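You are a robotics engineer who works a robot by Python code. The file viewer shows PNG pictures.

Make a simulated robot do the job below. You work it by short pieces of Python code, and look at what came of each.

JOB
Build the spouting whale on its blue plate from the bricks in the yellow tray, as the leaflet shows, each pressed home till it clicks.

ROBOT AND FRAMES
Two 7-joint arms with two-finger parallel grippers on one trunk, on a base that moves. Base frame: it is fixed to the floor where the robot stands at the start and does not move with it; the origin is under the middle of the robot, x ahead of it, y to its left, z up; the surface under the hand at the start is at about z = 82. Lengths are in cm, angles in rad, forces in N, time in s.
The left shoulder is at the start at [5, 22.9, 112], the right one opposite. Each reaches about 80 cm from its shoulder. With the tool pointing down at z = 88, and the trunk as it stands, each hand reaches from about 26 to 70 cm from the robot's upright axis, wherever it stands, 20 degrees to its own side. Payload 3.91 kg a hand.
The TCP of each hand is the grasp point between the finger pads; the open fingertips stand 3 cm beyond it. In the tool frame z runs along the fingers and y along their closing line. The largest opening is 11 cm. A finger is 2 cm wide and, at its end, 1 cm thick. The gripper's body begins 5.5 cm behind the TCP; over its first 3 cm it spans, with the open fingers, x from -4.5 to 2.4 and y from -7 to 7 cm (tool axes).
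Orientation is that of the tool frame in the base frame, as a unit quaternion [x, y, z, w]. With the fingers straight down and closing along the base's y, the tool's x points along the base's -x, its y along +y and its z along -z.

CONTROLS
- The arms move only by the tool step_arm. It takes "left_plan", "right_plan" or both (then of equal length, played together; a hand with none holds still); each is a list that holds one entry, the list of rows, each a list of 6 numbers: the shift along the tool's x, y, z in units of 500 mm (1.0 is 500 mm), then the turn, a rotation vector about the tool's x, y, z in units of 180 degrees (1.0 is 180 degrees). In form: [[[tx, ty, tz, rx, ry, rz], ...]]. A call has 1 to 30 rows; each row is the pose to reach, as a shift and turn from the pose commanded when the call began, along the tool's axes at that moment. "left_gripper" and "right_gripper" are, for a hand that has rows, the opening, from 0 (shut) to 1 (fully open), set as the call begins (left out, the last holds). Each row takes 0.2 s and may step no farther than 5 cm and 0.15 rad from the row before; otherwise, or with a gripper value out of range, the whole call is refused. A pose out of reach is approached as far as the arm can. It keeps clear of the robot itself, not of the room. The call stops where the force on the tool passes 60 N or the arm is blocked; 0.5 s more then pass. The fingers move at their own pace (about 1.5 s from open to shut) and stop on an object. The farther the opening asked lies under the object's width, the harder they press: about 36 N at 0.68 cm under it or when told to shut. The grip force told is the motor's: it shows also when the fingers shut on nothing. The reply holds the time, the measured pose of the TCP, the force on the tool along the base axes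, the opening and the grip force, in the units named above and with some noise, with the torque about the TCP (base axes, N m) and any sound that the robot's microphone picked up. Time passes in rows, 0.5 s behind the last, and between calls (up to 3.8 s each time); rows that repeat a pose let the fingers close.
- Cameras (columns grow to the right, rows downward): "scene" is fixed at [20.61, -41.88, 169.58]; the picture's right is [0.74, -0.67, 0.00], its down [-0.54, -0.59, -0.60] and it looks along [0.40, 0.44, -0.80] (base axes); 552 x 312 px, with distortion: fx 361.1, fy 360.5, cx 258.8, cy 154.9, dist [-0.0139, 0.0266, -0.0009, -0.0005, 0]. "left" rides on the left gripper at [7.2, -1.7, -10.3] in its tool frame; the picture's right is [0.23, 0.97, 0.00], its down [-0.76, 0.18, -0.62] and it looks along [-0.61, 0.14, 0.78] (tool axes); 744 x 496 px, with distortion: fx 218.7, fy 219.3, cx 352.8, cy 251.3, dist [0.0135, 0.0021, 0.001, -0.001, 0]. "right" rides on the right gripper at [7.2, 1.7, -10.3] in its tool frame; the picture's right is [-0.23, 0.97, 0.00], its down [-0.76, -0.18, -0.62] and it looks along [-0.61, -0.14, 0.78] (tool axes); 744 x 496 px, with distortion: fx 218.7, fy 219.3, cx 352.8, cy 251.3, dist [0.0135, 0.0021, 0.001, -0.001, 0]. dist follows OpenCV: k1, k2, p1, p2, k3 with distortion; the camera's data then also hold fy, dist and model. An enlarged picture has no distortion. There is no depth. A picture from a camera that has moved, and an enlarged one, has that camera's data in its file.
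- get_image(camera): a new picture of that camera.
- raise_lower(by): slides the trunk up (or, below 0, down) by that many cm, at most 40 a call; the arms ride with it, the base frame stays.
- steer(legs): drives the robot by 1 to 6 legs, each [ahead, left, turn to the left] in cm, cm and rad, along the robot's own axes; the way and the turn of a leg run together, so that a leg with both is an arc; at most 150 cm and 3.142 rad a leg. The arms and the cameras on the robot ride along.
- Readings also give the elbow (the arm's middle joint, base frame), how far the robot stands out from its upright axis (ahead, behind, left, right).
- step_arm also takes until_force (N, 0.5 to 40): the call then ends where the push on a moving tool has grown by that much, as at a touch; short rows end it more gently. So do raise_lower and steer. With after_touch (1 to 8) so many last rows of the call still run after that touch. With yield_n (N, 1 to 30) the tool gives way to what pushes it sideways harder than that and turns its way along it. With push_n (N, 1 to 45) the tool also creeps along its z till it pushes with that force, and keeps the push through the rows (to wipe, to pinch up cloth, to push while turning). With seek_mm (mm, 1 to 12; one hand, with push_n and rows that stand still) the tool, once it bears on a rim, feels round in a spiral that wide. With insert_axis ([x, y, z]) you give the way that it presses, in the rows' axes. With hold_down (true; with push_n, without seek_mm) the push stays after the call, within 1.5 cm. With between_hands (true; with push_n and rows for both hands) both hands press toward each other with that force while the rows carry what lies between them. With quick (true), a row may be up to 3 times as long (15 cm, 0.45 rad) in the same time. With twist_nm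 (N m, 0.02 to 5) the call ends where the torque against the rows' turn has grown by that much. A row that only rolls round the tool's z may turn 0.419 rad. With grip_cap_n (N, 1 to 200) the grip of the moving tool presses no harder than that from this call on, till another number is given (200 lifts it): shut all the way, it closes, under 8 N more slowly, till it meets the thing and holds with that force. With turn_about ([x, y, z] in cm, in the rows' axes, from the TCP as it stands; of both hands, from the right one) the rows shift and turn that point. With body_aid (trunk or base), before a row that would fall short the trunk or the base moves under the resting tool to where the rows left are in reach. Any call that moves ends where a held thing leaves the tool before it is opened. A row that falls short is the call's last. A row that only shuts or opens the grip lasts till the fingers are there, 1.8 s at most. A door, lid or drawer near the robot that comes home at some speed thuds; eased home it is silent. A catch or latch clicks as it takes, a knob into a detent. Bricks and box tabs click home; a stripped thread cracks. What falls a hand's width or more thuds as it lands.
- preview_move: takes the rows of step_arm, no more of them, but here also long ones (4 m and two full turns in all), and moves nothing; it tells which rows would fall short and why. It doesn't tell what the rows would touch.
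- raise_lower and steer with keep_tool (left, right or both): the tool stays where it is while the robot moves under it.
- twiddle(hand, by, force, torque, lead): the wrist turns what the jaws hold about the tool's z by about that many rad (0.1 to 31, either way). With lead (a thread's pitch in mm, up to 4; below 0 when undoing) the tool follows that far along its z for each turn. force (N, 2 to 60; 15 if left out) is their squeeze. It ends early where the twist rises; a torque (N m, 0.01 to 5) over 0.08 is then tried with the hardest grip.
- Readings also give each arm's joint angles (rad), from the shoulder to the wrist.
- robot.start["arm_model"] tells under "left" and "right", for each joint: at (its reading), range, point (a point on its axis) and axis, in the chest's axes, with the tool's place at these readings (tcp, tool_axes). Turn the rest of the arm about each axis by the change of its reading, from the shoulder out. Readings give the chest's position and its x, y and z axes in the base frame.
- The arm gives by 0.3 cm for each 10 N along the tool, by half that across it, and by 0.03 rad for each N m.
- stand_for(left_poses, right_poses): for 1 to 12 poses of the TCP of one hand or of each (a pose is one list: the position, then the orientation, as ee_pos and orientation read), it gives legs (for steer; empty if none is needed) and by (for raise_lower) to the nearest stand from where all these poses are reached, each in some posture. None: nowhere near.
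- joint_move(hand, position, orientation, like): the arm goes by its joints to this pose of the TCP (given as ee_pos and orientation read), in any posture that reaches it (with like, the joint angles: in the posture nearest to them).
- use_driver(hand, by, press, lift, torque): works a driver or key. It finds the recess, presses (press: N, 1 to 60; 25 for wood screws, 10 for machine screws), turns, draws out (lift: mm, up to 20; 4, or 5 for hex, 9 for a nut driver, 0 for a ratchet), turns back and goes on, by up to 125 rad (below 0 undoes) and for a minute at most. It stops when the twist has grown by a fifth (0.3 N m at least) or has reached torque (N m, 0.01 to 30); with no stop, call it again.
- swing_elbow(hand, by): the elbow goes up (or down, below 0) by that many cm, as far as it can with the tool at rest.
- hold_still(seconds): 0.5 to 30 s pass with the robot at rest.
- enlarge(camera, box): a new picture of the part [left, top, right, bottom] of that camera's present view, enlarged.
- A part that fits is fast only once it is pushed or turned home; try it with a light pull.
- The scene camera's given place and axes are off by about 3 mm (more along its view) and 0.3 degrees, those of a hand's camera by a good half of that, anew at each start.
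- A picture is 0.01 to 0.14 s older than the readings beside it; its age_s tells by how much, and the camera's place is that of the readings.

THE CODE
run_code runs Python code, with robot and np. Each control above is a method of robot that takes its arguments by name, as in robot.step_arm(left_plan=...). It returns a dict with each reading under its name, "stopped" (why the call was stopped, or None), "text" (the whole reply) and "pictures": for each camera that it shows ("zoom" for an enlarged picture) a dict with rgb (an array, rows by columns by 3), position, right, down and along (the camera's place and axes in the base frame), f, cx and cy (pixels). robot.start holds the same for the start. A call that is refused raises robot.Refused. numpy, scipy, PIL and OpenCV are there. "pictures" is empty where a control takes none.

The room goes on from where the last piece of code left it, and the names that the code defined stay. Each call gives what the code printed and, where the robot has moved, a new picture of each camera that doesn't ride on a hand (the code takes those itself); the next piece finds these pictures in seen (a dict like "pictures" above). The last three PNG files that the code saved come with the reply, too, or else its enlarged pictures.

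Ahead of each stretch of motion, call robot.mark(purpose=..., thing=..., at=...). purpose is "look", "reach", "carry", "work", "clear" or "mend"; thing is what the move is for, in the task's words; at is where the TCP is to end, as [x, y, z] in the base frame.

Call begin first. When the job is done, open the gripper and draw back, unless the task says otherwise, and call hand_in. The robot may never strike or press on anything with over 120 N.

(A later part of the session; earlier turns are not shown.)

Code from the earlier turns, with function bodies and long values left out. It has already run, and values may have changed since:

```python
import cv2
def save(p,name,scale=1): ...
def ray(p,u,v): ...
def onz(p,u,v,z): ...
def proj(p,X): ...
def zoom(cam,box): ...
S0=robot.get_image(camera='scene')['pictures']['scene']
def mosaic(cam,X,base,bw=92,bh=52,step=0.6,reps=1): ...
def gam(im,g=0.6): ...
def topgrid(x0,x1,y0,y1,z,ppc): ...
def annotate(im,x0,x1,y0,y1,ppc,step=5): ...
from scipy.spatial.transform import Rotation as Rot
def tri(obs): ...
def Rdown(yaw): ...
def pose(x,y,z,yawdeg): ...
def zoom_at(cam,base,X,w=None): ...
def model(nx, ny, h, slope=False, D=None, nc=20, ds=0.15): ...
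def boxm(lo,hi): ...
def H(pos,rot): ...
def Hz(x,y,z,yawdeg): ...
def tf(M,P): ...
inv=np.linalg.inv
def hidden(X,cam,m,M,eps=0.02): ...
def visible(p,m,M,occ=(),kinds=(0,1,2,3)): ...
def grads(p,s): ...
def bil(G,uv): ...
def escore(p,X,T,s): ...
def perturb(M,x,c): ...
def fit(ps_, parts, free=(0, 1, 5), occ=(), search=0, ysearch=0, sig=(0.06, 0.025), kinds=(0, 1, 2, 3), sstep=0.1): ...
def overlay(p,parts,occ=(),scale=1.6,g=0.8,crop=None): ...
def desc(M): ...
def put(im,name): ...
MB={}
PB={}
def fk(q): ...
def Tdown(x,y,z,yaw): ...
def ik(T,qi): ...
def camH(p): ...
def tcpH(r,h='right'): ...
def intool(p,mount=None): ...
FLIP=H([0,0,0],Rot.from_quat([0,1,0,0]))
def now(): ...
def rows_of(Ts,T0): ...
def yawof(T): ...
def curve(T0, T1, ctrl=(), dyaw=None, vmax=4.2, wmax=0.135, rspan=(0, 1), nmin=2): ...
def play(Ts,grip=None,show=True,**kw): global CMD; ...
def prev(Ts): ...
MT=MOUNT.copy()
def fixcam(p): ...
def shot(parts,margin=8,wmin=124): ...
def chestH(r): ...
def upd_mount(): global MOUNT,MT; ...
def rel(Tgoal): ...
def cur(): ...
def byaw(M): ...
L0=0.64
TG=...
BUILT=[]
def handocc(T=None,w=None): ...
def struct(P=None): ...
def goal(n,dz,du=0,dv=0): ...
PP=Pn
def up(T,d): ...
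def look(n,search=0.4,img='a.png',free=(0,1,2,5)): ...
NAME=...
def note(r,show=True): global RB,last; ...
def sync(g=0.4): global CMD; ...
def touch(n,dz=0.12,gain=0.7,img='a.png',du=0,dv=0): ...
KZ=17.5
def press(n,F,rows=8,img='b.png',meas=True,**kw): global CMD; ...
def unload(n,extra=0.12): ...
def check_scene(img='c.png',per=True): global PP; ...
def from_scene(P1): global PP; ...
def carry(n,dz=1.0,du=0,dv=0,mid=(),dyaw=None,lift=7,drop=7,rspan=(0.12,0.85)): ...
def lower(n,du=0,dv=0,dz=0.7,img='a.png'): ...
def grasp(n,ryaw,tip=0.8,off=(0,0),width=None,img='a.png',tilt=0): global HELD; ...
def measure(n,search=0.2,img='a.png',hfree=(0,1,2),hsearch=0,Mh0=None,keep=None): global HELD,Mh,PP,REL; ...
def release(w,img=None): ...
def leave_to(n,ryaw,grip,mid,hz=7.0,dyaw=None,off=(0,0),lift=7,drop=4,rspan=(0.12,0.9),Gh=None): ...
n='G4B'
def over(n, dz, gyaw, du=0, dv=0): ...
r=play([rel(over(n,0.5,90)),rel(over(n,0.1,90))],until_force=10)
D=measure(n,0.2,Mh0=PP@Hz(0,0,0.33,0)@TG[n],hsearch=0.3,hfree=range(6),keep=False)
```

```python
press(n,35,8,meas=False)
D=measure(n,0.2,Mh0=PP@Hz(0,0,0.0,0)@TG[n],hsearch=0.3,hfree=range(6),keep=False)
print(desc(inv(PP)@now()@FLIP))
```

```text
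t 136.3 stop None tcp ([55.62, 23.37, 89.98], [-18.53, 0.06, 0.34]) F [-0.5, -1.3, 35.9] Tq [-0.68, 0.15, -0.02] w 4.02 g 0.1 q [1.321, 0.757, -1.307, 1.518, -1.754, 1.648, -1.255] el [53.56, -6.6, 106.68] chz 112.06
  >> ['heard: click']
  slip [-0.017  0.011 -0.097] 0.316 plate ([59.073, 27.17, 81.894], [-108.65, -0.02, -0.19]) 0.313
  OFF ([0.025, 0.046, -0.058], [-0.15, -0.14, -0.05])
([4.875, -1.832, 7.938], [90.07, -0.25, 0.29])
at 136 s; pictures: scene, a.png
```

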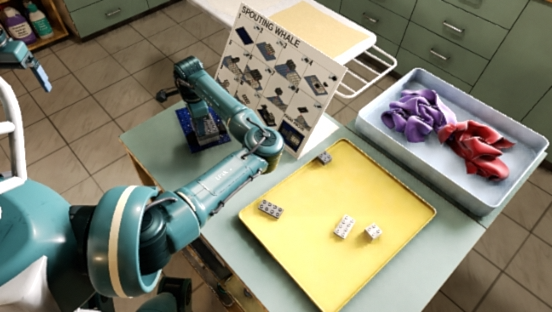

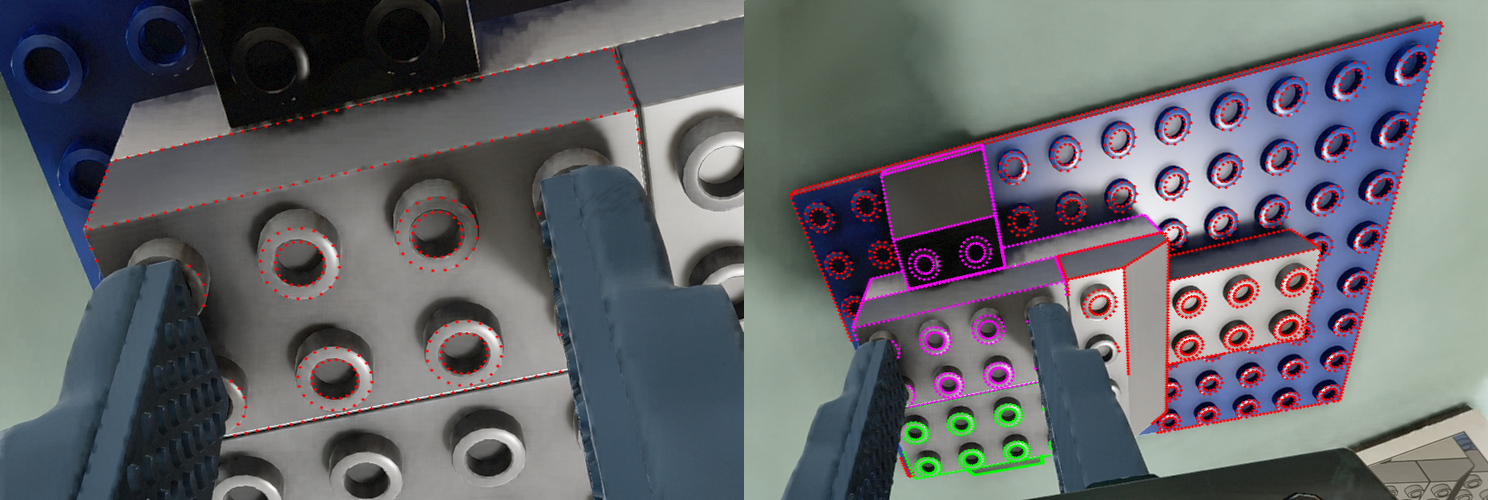

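```python
BUILT.append('G4B')
n='G2'; PB[n][:2,3]+=[0.2,-0.2]
def gpose(n,ryaw,tip,tilt=0,back=0,off=(0,0)):
    c=tf(PB[n],[off[0],off[1],tip])
    return Tdown(c[0],c[1],c[2],byaw(PB[n])+ryaw)@H([0,0,0],Rot.from_euler('y',tilt,degrees=True))@H([0,0,-3-back],Rot.identity())
Gh=gpose(n,90,0.85,-8,3.2,off=(0,-1.5))
C0=up(cur(),3.2); p0=C0[:3,3]
Ts=[up(cur(),1.2),up(cur(),2.3),C0]+curve(C0,Gh,[p0+[0,0,4.5],[57,-4,95],[68,-17,95],[77,-15,93]],rspan=(0.03,0.8),dyaw=-257,wmax=0.26)
prev(Ts)
for T in Ts[::2]: print(T[:3,3].round(1),round(yawof(T)),tf(T,[8.5,1.7,-10.3]).round(1))
```

```text
29 right hand would fall short: row 18, 19, 20, 21, 22, 23, 24, 25, 26, 27, 28, 29 (row 18: joint 7 at its end (1 is at the shoulder); short by 0.9 cm and 1.763 rad; another posture of the arm reaches the last pose; with body_aid the robot looks for a place from which the rows are in reach)
[55.7 23.2 89. ] -18 [48.2 27.5 99.3]
[55.7 23.2 91. ] -18 [ 48.2  27.5 101.3]
[55.7 23.  92. ] -23 [ 48.5  27.9 102.3]
[55.8 20.8 93.9] -48 [ 51.3  28.4 104.1]
[56. 16. 95.] -77 [ 55.7  24.9 105.1]
[56.3 10.3 95.3] -106 [ 60.5  18.4 105.2]
[56.8  4.6 95.2] -136 [ 64.5   9.7 104.9]
[57.9 -1.1 95.1] -165 [ 67.3  -0.3 104.7]
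[59.9 -6.4 95. ] 166 [ 68.6 -10.4 104.5]
[ 63.1 -11.2  95. ] 137 [ 68.9 -19.  104.3]
[ 67.4 -14.9  94.8] 107 [ 68.7 -24.7 103.9]
[ 72.8 -15.9  93.9] 86 [ 70.4 -25.6 103. ]
[ 76.5 -13.5  91.8] 84 [ 73.7 -23.2 100.8]
[ 77.3 -11.4  89.9] 84 [ 74.6 -21.   98.9]
[ 77.4 -10.6  89.3] 84 [ 74.7 -20.2  98.3]
at 136 s; pictures: scene
```

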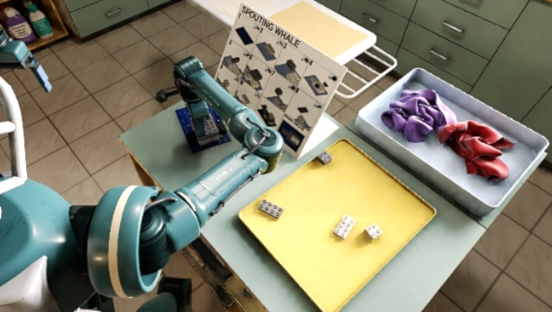

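```python
def rows_of(Ts,T0):
    out=[]; pv=np.zeros(3)
    for T in Ts:
        D=inv(T0)@T; v=Rot.from_matrix(D[:3,:3]).as_rotvec(); a=np.linalg.norm(v)
        if a>1e-6:
            v2=v*(a-2*np.pi)/a
            if np.linalg.norm(v2-pv)<np.linalg.norm(v-pv): v=v2
        pv=v; out.append([round(float(x),6) for x in list(D[:3,3]/50)+list(v/np.pi)])
    return [out]
prev(Ts)
Ch=chestH(last); q=np.array(last['right_joint angles'])
for T in Ts[2::2]:
    q,e,el=ik(inv(Ch)@T,q); print(q.round(2),round(e,2))
```

```text
29 every row is in reach
[ 1.56  0.77 -1.62  1.52 -1.57  1.51 -1.24] 0.0
[ 1.57  0.78 -1.61  1.53 -1.57  1.53 -1.16] 0.0
[ 1.63  0.85 -1.63  1.6  -1.54  1.56 -0.72] 0.0
[ 1.57  0.99 -1.52  1.73 -1.57  1.65 -0.22] 0.0
[ 1.57  1.16 -1.51  1.85 -1.54  1.68  0.24] 0.0
[ 1.56  1.34 -1.5   1.93 -1.51  1.68  0.65] 0.0
[ 1.55  1.52 -1.49  1.95 -1.48  1.67  1.01] 0.0
[ 1.55  1.66 -1.5   1.9  -1.46  1.65  1.32] 0.0
[ 1.56  1.75 -1.51  1.78 -1.45  1.62  1.62] 0.0
[ 1.47  1.76 -1.45  1.6  -1.43  1.55  1.94] 0.0
[ 1.45  1.65 -1.45  1.35 -1.45  1.5   2.17] 0.0
[ 1.45  1.5  -1.49  1.15 -1.44  1.45  2.15] 0.0
[ 1.46  1.43 -1.57  1.1  -1.42  1.4   2.16] 0.0
[ 1.49  1.41 -1.62  1.09 -1.41  1.37  2.16] 0.0
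at 136 s; pictures: scene
```

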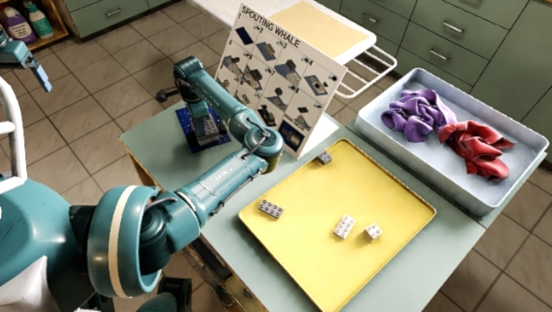

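```python
robot.mark(purpose='clear',thing='grey 2x4 brick',at=[float(v) for v in C0[:3,3]])
play(Ts[:3]); sync(0.3); C0=cur().copy(); p0=C0[:3,3]
Ts=curve(C0,Gh,[p0+[0,0,4.5],[57,-4,95],[68,-17,95],[77,-15,93]],rspan=(0.03,0.8),dyaw=-257,wmax=0.24)
prev(Ts); assert len(Ts)<=29
robot.mark(purpose='reach',thing=NAME[n],at=[float(v) for v in gpose(n,90,0.85,-8)[:3,3]])
play(Ts,grip=4.9/11,quick=True)
look(n); P1=check_scene()
save(zoom_at('scene',S0,[78,-6,95],150),'b.png',2.2)
```

```text
t 137.3 stop None tcp ([55.57, 23.2, 91.09], [-18.64, 0.39, 0.28]) F [-0.8, 0.3, -0.2] Tq [-0.02, 0.0, 0.01] w 4.0 g 0.1 q [1.342, 0.764, -1.295, 1.536, -1.735, 1.672, -1.244] el [53.69, -7.03, 107.32] chz 111.99
   err [ 0.087 -0.095  0.24 ] [ 0.16 -0.03 -0.09]
28 every row is in reach
t 143.4 stop None tcp ([77.37, -10.5, 89.16], [84.07, -8.04, 0.01]) F [0.7, 0.1, 0.2] Tq [0.03, -0.02, 0.02] w 4.88 g 0.1 q [1.147, 1.412, -1.192, 1.103, -1.494, 1.424, 2.175] el [50.08, -25.85, 109.69] chz 112.1
   err [0.005 0.218 0.017] [0.24 0.02 0.03]
   G2 ([77.659, -8.067, 82.521], [-5.03, 0.0, 0.0]) 0.337 in tool ([1.334, -0.006, -7.05], [-89.14, 0.08, -8.24])
  scene plate ([58.776, 27.518, 81.98], [-109.01, 0.0, 0.0]) 0.311
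at 143 s; pictures: scene, a.png, c.png, b.png
```

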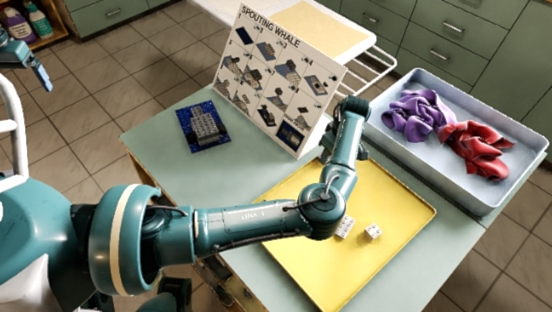

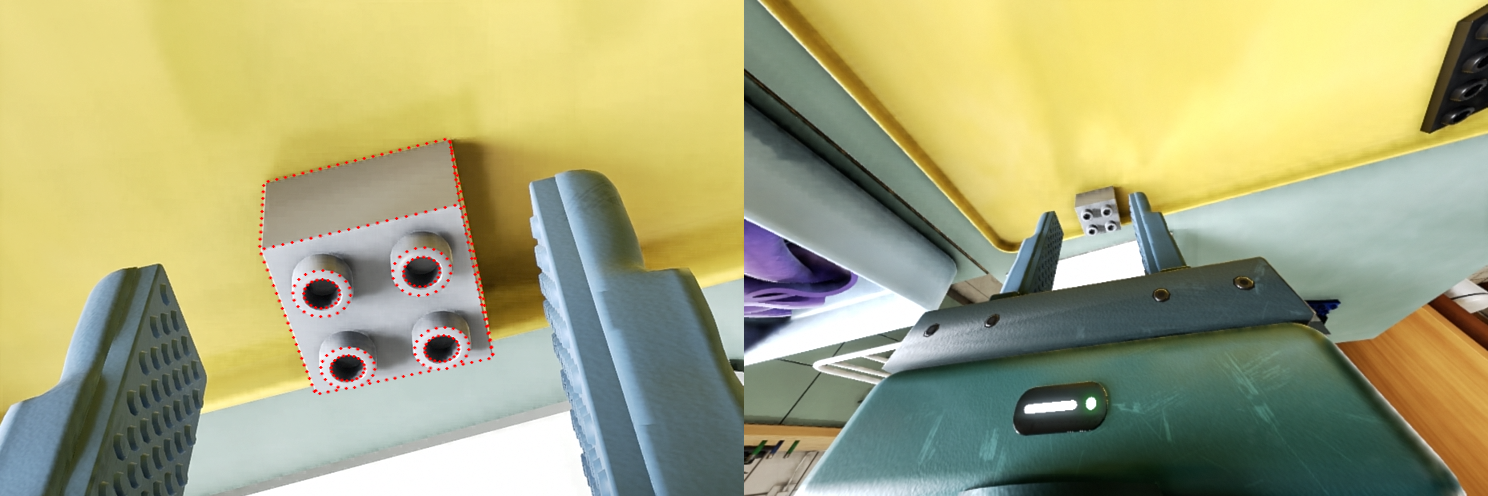

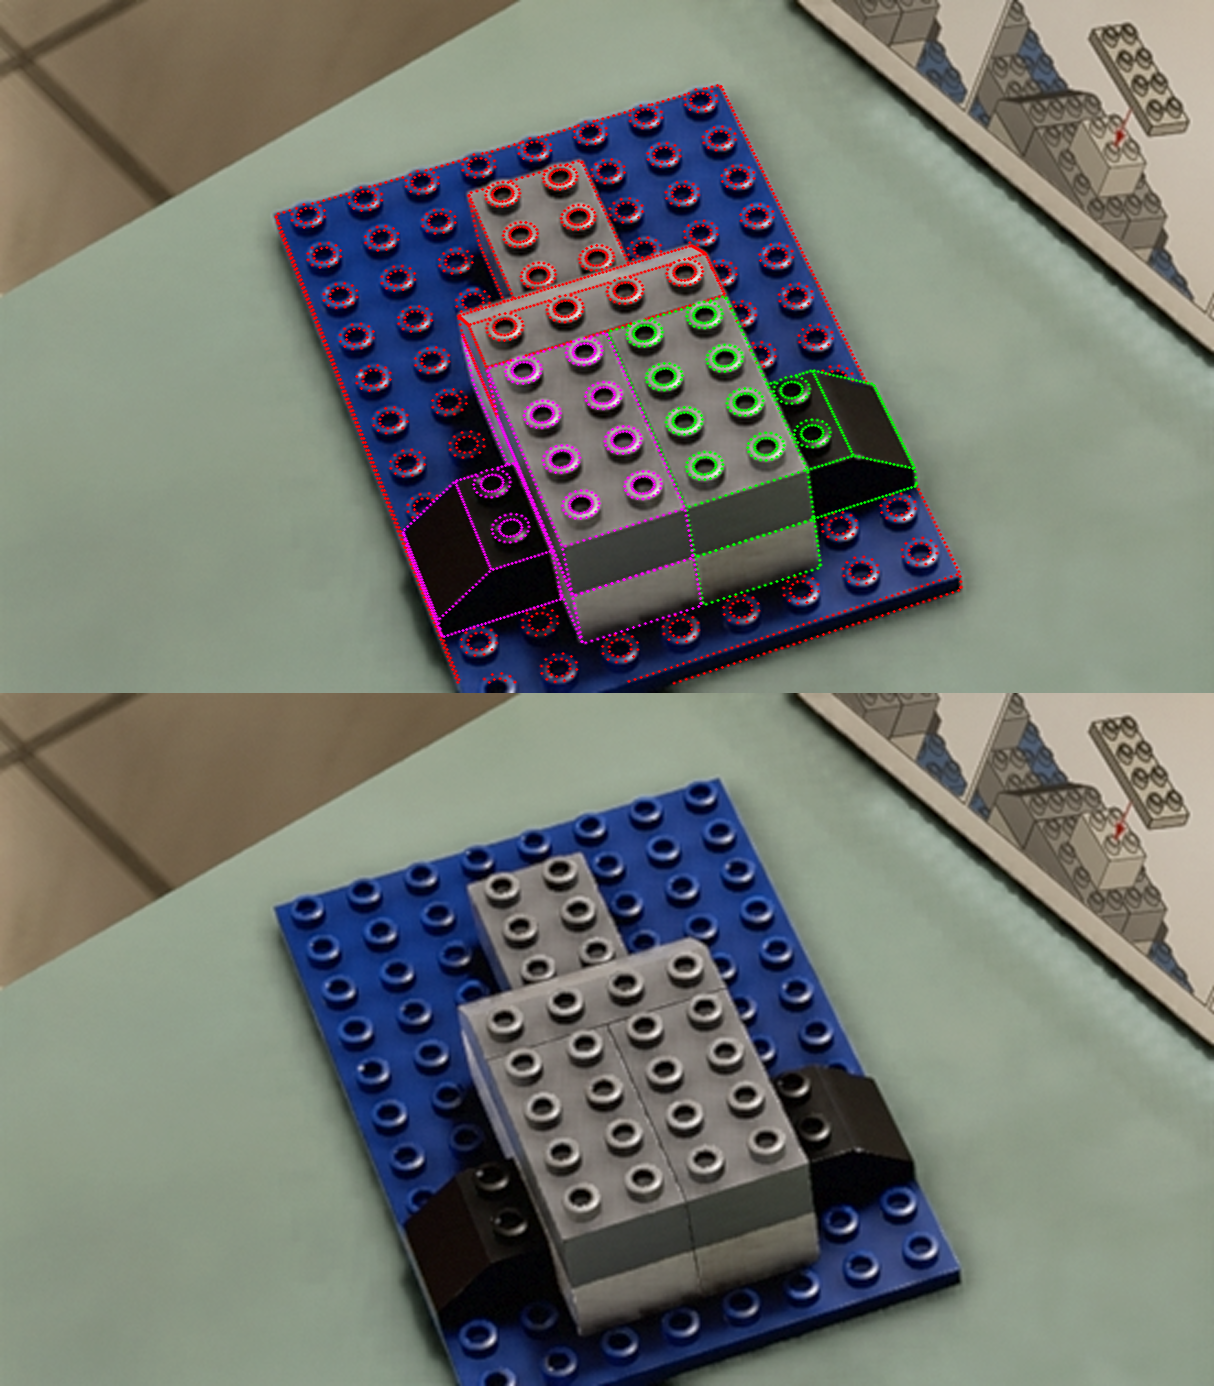

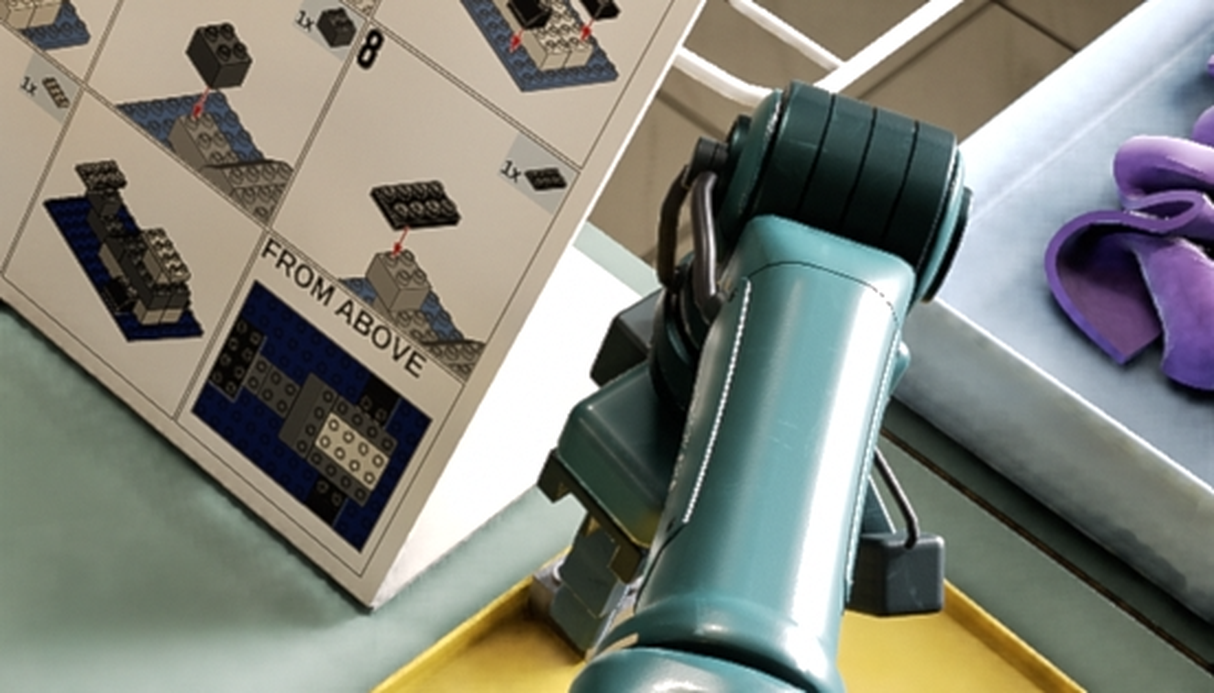

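```python
TG['G2']=Hz(-6.4,0,L0+1.92,180)
SOFF=np.array([0.0,0.22]); from_scene(P1)
grasp(n,90,tip=0.85,width=3.2,tilt=-8,off=(0,-0.1))
sync(); Gh=goal(n,1.3); p0=cur()[:3,3]
Ts=curve(cur(),Gh,[p0+[0,-0.6,3],p0+[-1,-3.5,7],[66,-12,95],[59,0,95],[59,22,96],Gh[:3,3]+[0,0,5.5],Gh[:3,3]+[0,0,1.5]],rspan=(0.3,0.88),dyaw=77); prev(Ts)
for T in Ts[::2]: print(T[:3,3].round(1),round(yawof(T)))
```

```text
down F [-0.2, 0.3, 0.5] None [-0.19 -0.03 -0.12]
  grip 3.01 35.9 [-0.3, 0.3, -0.3]
   G2 ([77.455, -8.039, 82.522], [-4.85, 0.0, 0.0]) 0.343 in tool ([0.063, -0.008, -3.738], [-89.91, -0.28, -7.89])
21 every row is in reach
[77.4 -8.7 86.7] 85
[77.2 -9.9 90. ] 85
[ 72.4 -12.   93.9] 85
[65.  -9.3 94.9] 86
[60.8 -2.2 95. ] 99
[59.2  5.9 95.3] 113
[59.  14.2 95.6] 127
[59.5 22.5 95.7] 142
[60.8 30.5 95.1] 156
[61.4 33.2 91.3] 161
[61.4 33.2 89.5] 161
at 145 s; pictures: scene, a.png
```

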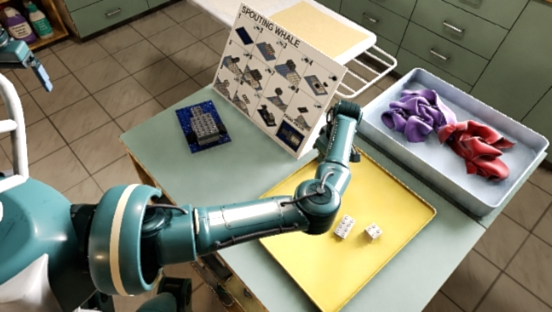

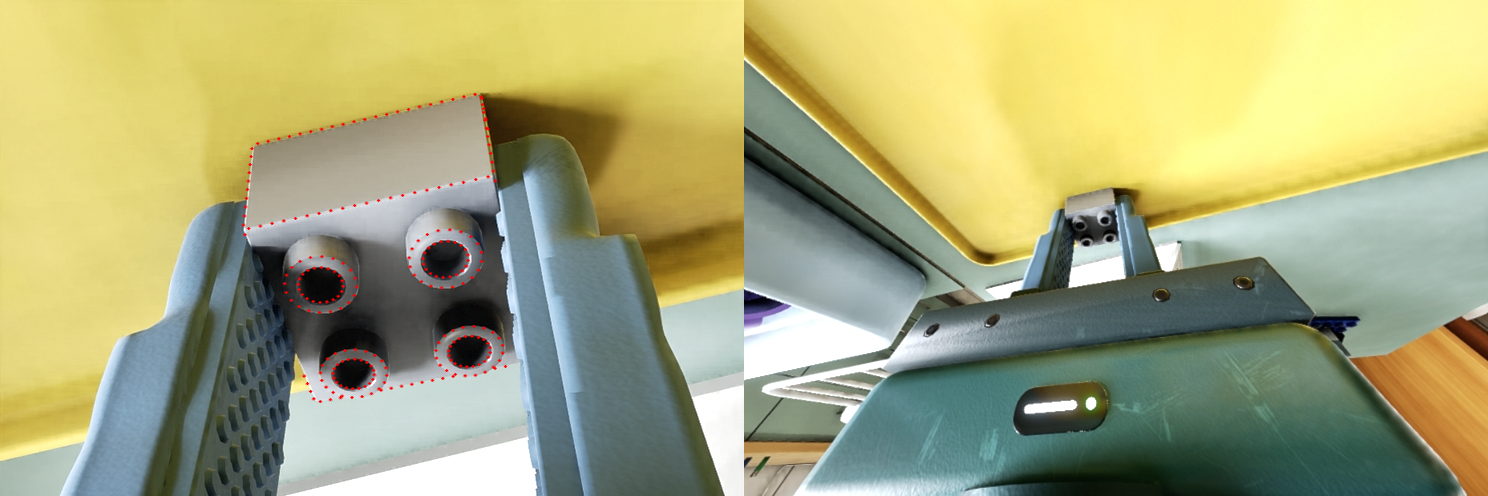

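```python
robot.mark(purpose='carry',thing=NAME[n]+' to the blue plate',at=[float(v) for v in goal(n,0)[:3,3]])
play(Ts)
D=measure(n,0.4)
```

```text
t 149.8 stop None tcp ([61.44, 33.19, 89.6], [161.28, -7.73, 0.35]) F [0.5, 0.1, -0.3] Tq [0.0, 0.0, 0.04] w 3.01 g 36.1 q [1.428, 0.325, -1.3, 0.639, -1.698, 1.614, 1.457] el [49.27, 6.33, 108.19] chz 112.08
   err [-0.105  0.021  0.083] [ 0.06 -0.18  0.19]
  slip [0.014 0.008 0.013] 0.316 plate ([58.786, 27.317, 81.997], [-108.61, 0.16, 0.12]) 0.286
  OFF ([0.019, -0.075, 1.347], [0.03, -0.05, 0.03])
at 150 s; pictures: scene, a.png
```

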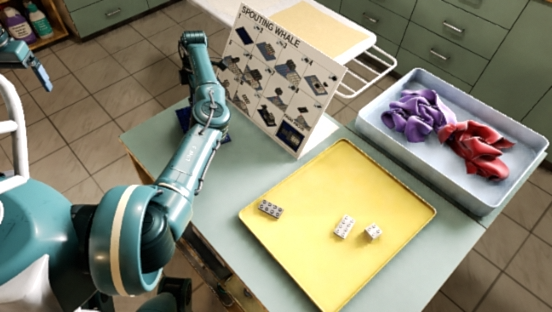

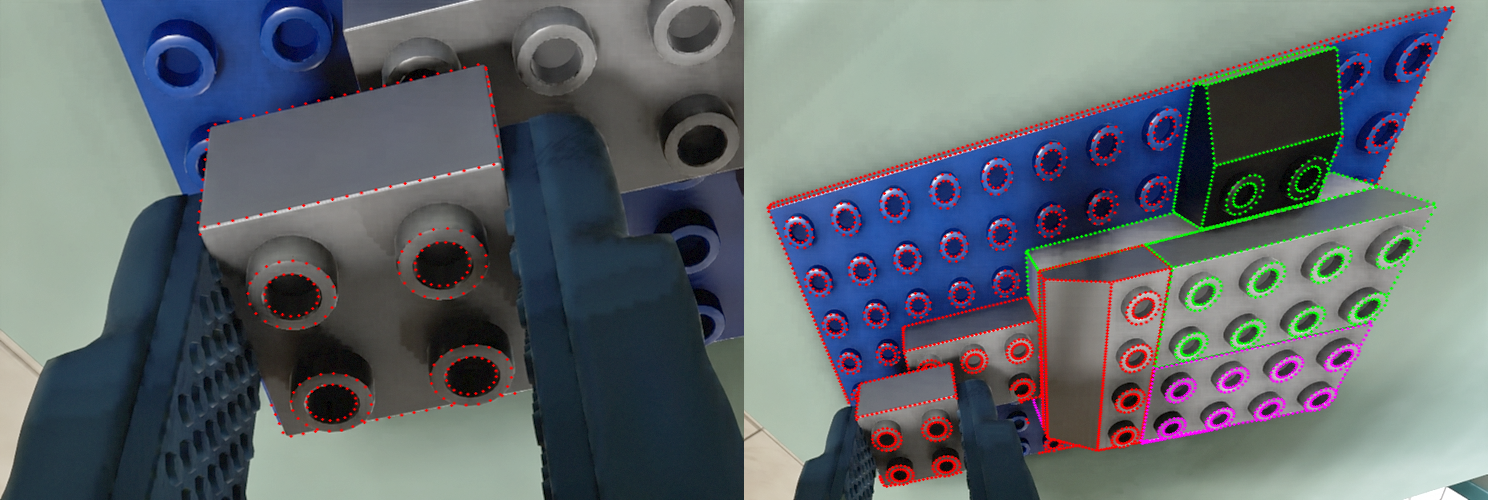

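```python
sync()
D=touch(n,gain=0.6)
assert abs(D[0,3])<0.08 and abs(D[1,3])<0.08
d=(14-last['right_contact_force'][2])/KZ; C0=cur().copy()
r=play([up(C0,-d*f) for f in (0.35,0.7,1,1)])
D=measure(n,0,'b.png')
```

```text
t 150.8 stop None tcp ([61.47, 33.04, 88.48], [161.31, -7.63, 0.21]) F [0.1, 0.5, 5.0] Tq [-0.01, 0.03, -0.04] w 3.01 g 36.1 q [1.412, 0.316, -1.302, 0.618, -1.7, 1.595, 1.442] el [49.02, 6.24, 107.76] chz 112.09
   err [-0.033 -0.086  0.206] [0.03 0.06 0.07]
  slip [0.021 0.02  0.036] 0.309 plate ([58.712, 27.223, 82.056], [-108.67, -0.02, 0.06]) 0.279
  OFF ([-0.001, -0.014, 0.288], [0.02, 0.12, -0.09])
t 151.6 stop None tcp ([61.66, 33.08, 88.3], [161.31, -7.63, 0.21]) F [0.3, 0.6, 10.9] Tq [-0.11, 0.06, 0.0] w 3.01 g 35.8 q [1.408, 0.309, -1.304, 0.602, -1.702, 1.588, 1.433] el [48.93, 6.62, 107.93] chz 112.0
  >> ['heard: click']
   err [0.066 0.018 0.389] [-0.04  0.02  0.03]
  slip [0.026 0.05  0.069] 0.317 plate ([58.793, 27.327, 82.011], [-108.85, -0.08, 0.1]) 0.279
  OFF ([-0.002, -0.011, 0.008], [0.16, 0.13, -0.07])
at 152 s; pictures: scene, a.png, b.png
```

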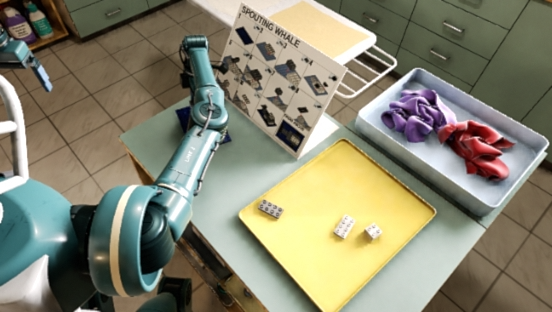

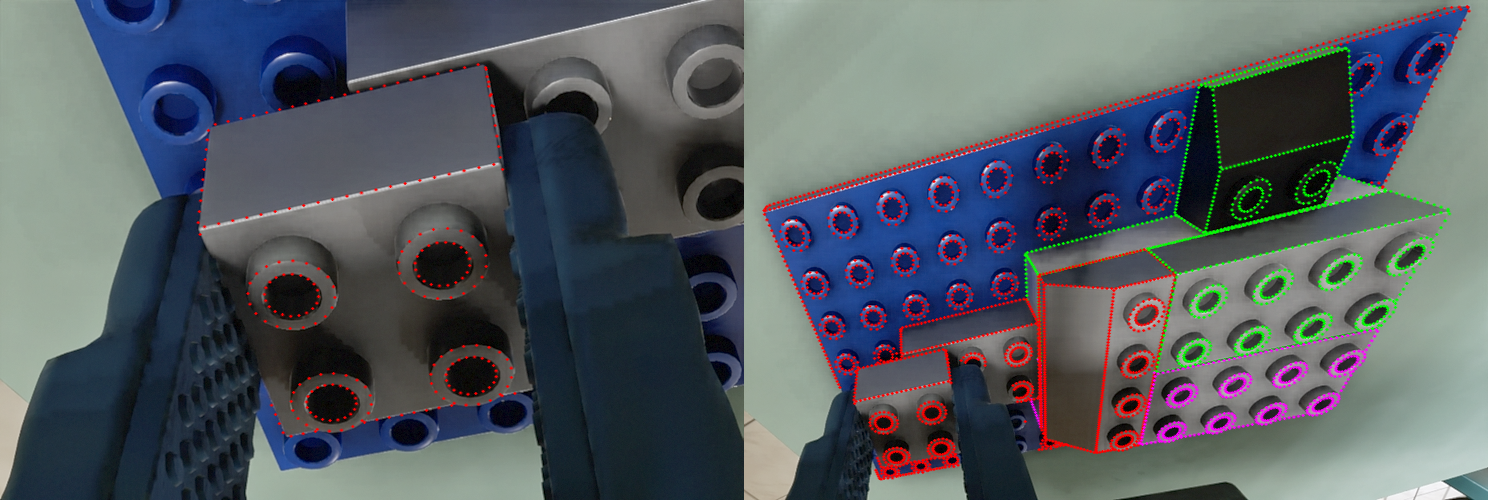

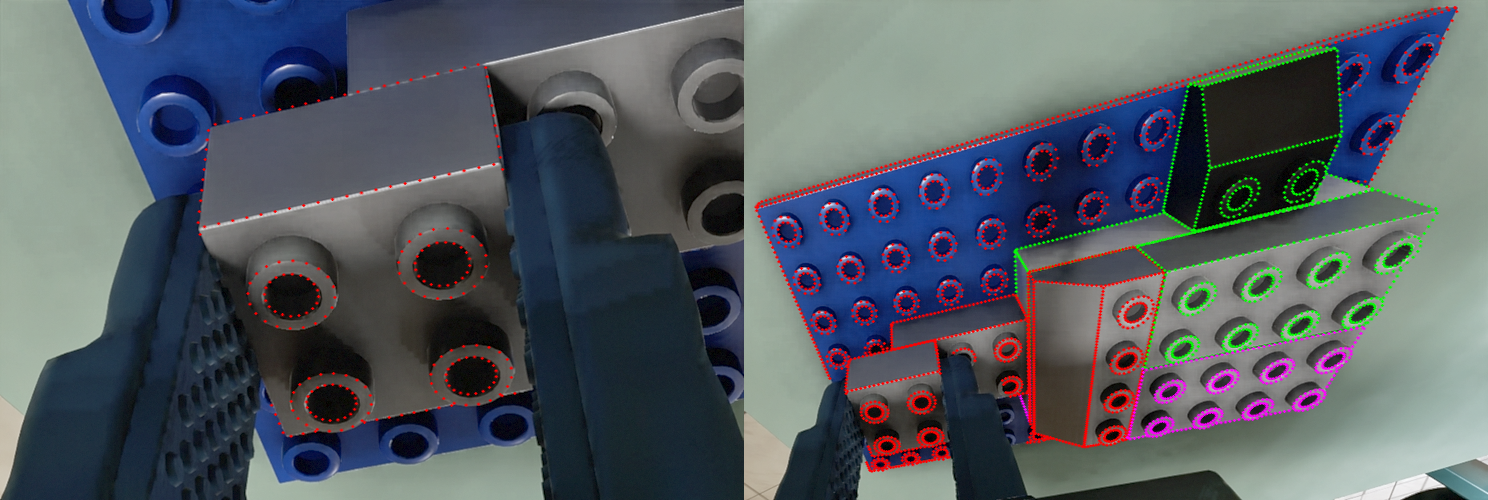

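```python
robot.mark(purpose='clear',thing=NAME[n],at=[float(v) for v in up(now(),4)[:3,3]])
r=play([up(cur(),0.3),up(cur(),0.48)]); assert r['right_contact_force'][2]<4
release(4.4)
BUILT.append('G2')
n='KP'; PB[n]=Hz(54.2,-9.65,82.35,108.2)
leave_to(n,90,7.6,[[59,22,97],[55,3,95]],lift=6,hz=5.6,off=(0,0.7),drop=5)
look(n); P1=check_scene()
z=shot([(MB[n],PB[n])],wmin=190); put(cv2.resize(z['rgb'],None,fx=1.8,fy=1.8,interpolation=cv2.INTER_CUBIC),'b.png')
```

```text
t 152.5 stop None tcp ([61.74, 33.11, 88.29], [161.3, -7.61, 0.32]) F [-0.5, 0.7, 3.8] Tq [0.0, 0.0, 0.01] w 3.01 g 35.9 q [1.408, 0.319, -1.304, 0.621, -1.702, 1.59, 1.442] el [49.22, 6.33, 107.5] chz 111.98
   err [-0.033 -0.137 -0.094] [-0.01 -0.02  0.1 ]
t 153.0 stop None tcp ([61.7, 33.02, 88.06], [161.17, -7.86, 0.26]) F [0.1, -0.1, -0.6] Tq [0.02, -0.01, -0.03] w 4.41 g 0.1 q [1.405, 0.321, -1.304, 0.623, -1.702, 1.59, 1.442] el [49.22, 6.33, 107.5] chz 111.98
   err [ 0.116 -0.162 -0.158] [-0.12 -0.06  0.08]
t 156.7 stop None tcp ([53.56, -9.79, 87.86], [-161.94, 0.1, 0.13]) F [0.9, 0.0, -0.9] Tq [-0.01, 0.03, 0.02] w 7.67 g 0.0 q [1.182, 1.88, -1.468, 2.22, -1.641, 1.288, 0.874] el [40.7, -36.12, 115.38] chz 112.24
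   err [-0.214 -0.02  -0.141] [ 0.02  0.07 -0.22]
   KP ([54.341, -9.578, 82.292], [108.21, 0.0, 0.0]) 0.346 in tool ([-1.072, 0.023, -5.466], [-89.77, 0.04, -0.06])
  scene plate ([58.855, 27.391, 81.98], [-109.24, 0.0, 0.0]) 0.308
at 157 s; pictures: scene, a.png, c.png, b.png
```

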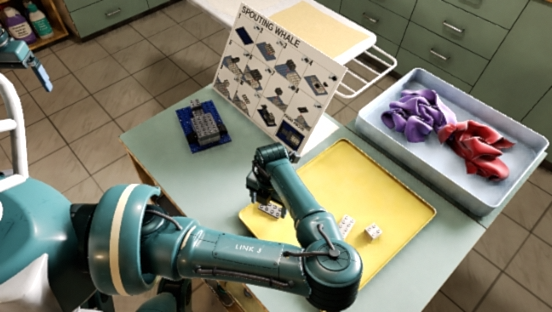

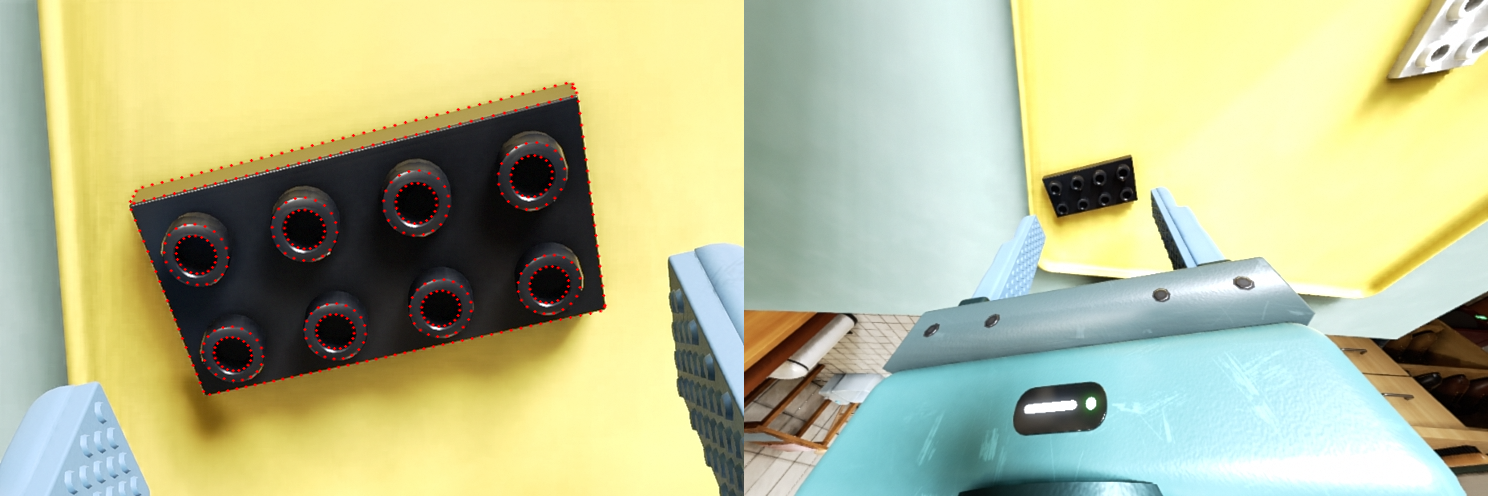

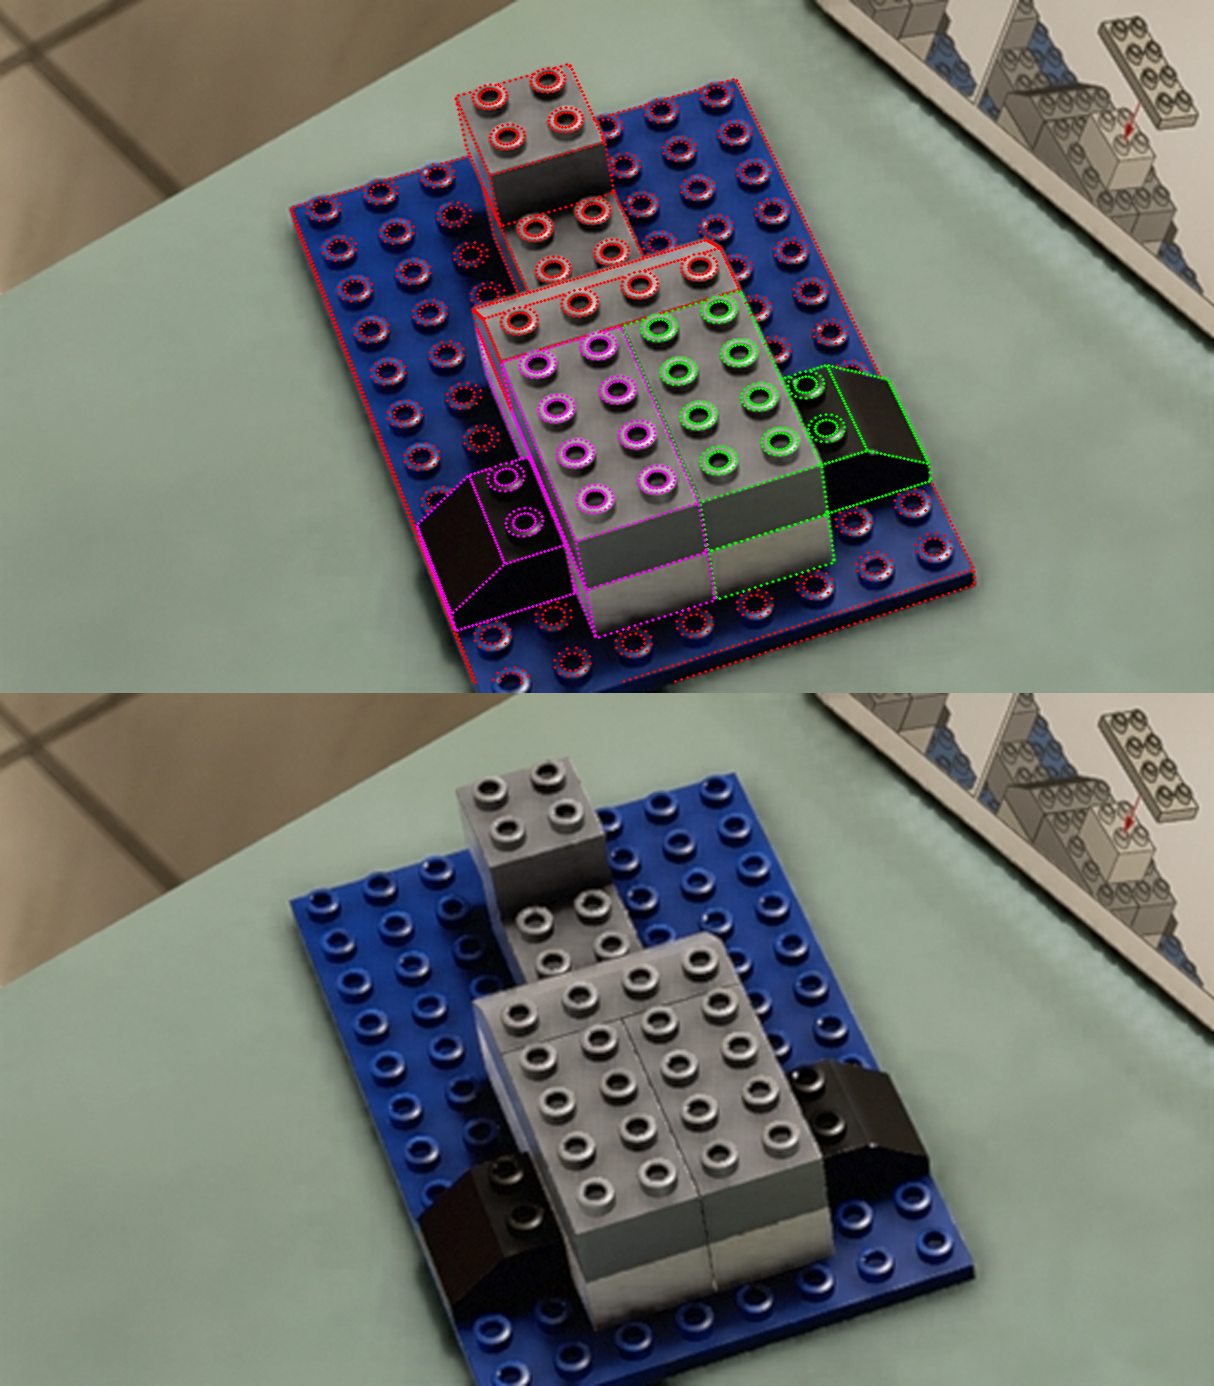

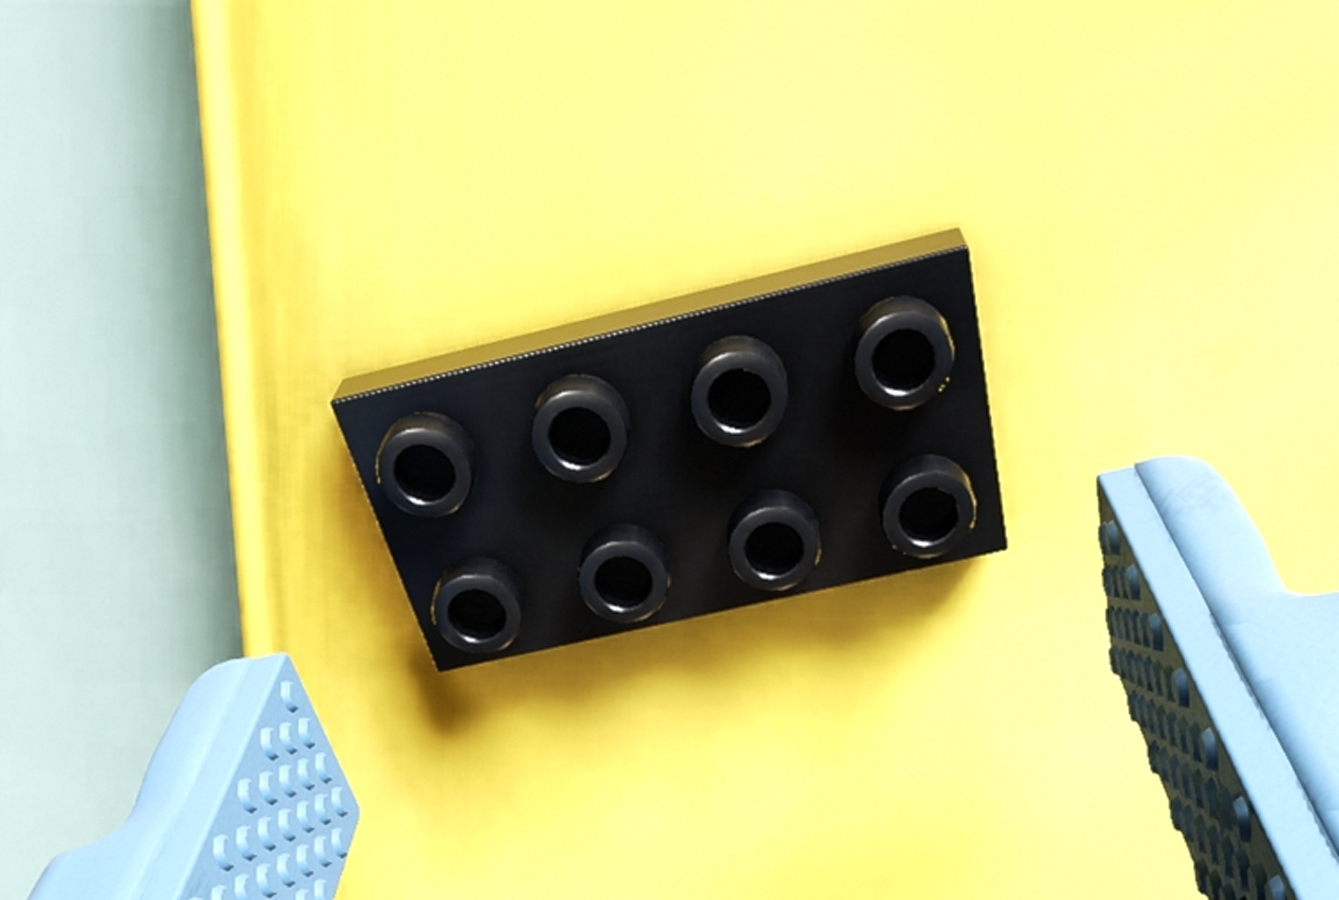

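```python
for uv in [(228,450),(243,640),(268,450),(280,640)]:
    print(uv,[tf(inv(PB[n]),onz(z,uv[0]/1.8,uv[1]/1.8,zz)).round(2) for zz in (83.0,83.3)])
g=np.stack(np.meshgrid(np.arange(6.5,0.5,-0.008),np.arange(-3,3.5,0.008)),-1)
X=tf(PB[n],np.concatenate([g,np.full(g.shape[:2]+(1,),0.8)],-1).reshape(-1,3)); m=proj(z,X).reshape(g.shape).astype(np.float32)
im=cv2.remap(z['rgb'],m[...,0],m[...,1],cv2.INTER_CUBIC); im=gam(im,2.0)
def px(x,y): return (int((6.5-x)/0.008),int((y+3)/0.008))
cv2.rectangle(im,px(3.38,-0.1),px(4.38,1.9),(255,0,0),1)
put(im,'a.png')
# finger's outer tip corner, in the tool frame
zt=intool(z,MT); print(onz(zt,np.array([1098,1135,1185,1215])/1.8,np.array([476,462,457,470])/1.8,3.05).round(2),last['right_width'])
```

```text
(228, 450) [array([ 4.35, -1.36,  0.71]), array([ 4.22, -1.45,  1.01])]
(243, 640) [array([5.1 , 0.68, 0.71]), array([4.96, 0.54, 1.01])]
(268, 450) [array([ 3.96, -1.26,  0.71]), array([ 3.84, -1.36,  1.01])]
(280, 640) [array([4.7 , 0.77, 0.71]), array([4.57, 0.63, 1.01])]
[[0.94 3.93 3.05]
 [0.99 4.27 3.05]
 [0.94 4.71 3.05]
 [0.75 4.97 3.05]] 7.67
at 157 s; pictures: a.png
```

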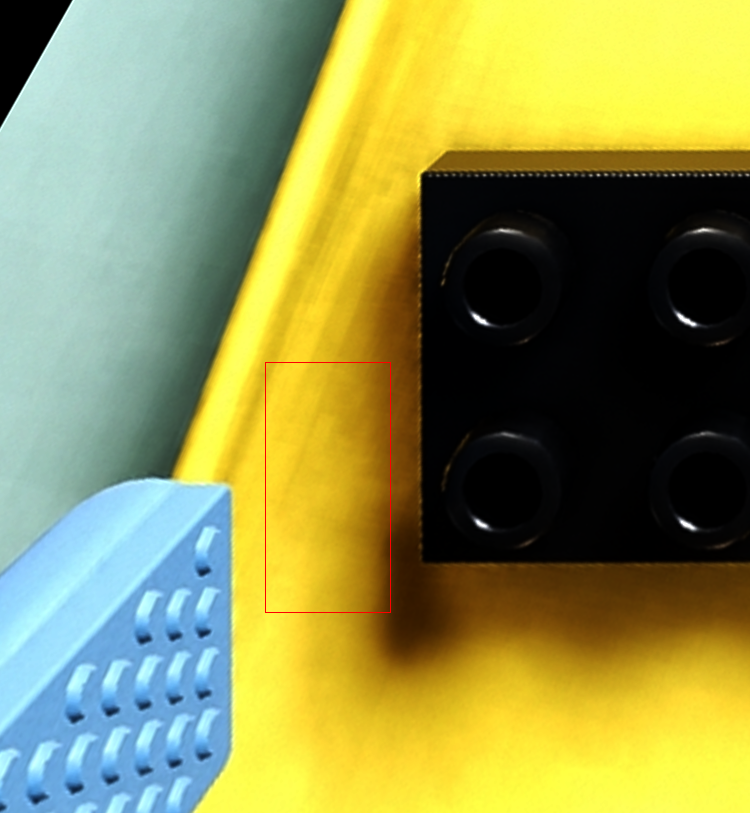

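```python
sync()
A1=gpose(n,90-0.15,1.7,off=(-0.77,0.2)); A2=gpose(n,90-0.15,0.88,off=(-0.77,0.15))
r=play([rel(A1),rel(up(A2,0.3)),rel(A2)],until_force=5)
look(n,0.2)
```

```text
t 158.0 stop None tcp ([54.58, -10.37, 86.29], [-161.94, 0.08, 0.24]) F [0.4, 0.2, -0.3] Tq [0.02, 0.04, -0.02] w 7.67 g 0.0 q [1.159, 1.861, -1.494, 2.166, -1.656, 1.244, 0.845] el [41.49, -35.41, 115.09] chz 112.24
   err [-0.048 -0.039  0.235] [-0.09  0.16 -0.24]
   KP ([54.239, -9.666, 82.389], [108.27, 0.0, 0.0]) 0.347 in tool ([-0.09, -0.744, -4.017], [-89.67, -0.06, -0.15])
at 158 s; pictures: scene, a.png
```

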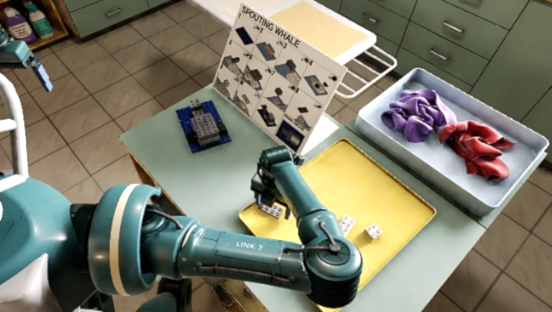

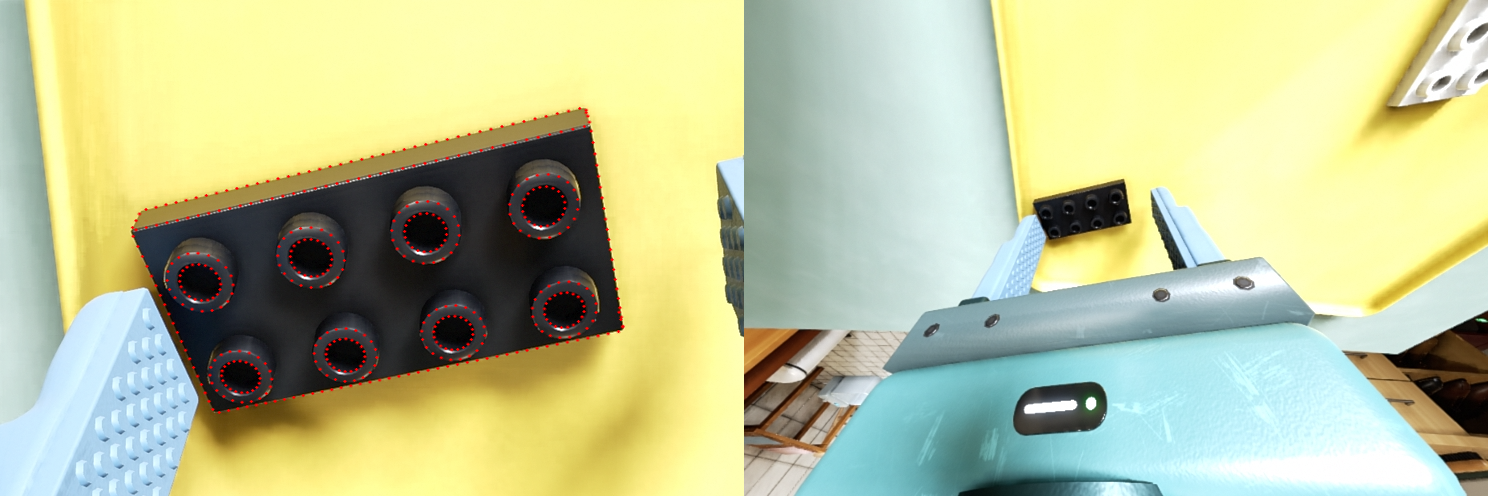

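```python
ex=PB[n][:3,0]; C0=cur().copy()
def sh(T,v):
    G=T.copy(); G[:3,3]+=v; return G
robot.mark(purpose='work',thing='slide black 2x4 flat brick off the tray wall',at=[float(v) for v in now()[:3,3]-1.55*ex])
r=play([sh(C0,-0.25*ex+[0,0,-0.15]),sh(C0,-0.7*ex+[0,0,-0.15]),sh(C0,-1.2*ex+[0,0,-0.13]),sh(C0,-1.55*ex+[0,0,-0.12])])
PB[n]=sh(PB[n],-1.3*ex)
look(n,0.6)
```

```text
t 159.1 stop None tcp ([55.25, -11.59, 86.26], [-162.05, 0.1, 0.13]) F [0.1, 0.0, 0.6] Tq [0.01, 0.02, -0.05] w 7.67 g 0.1 q [1.152, 1.89, -1.501, 2.143, -1.642, 1.223, 0.791] el [40.73, -35.78, 115.59] chz 112.24
   err [0.13  0.032 0.279] [-0.11  0.19 -0.26]
   KP ([54.803, -10.884, 82.415], [108.14, 0.0, 0.0]) 0.345 in tool ([-0.052, -0.95, -3.916], [-89.79, -0.06, -0.18])
at 159 s; pictures: scene, a.png
```

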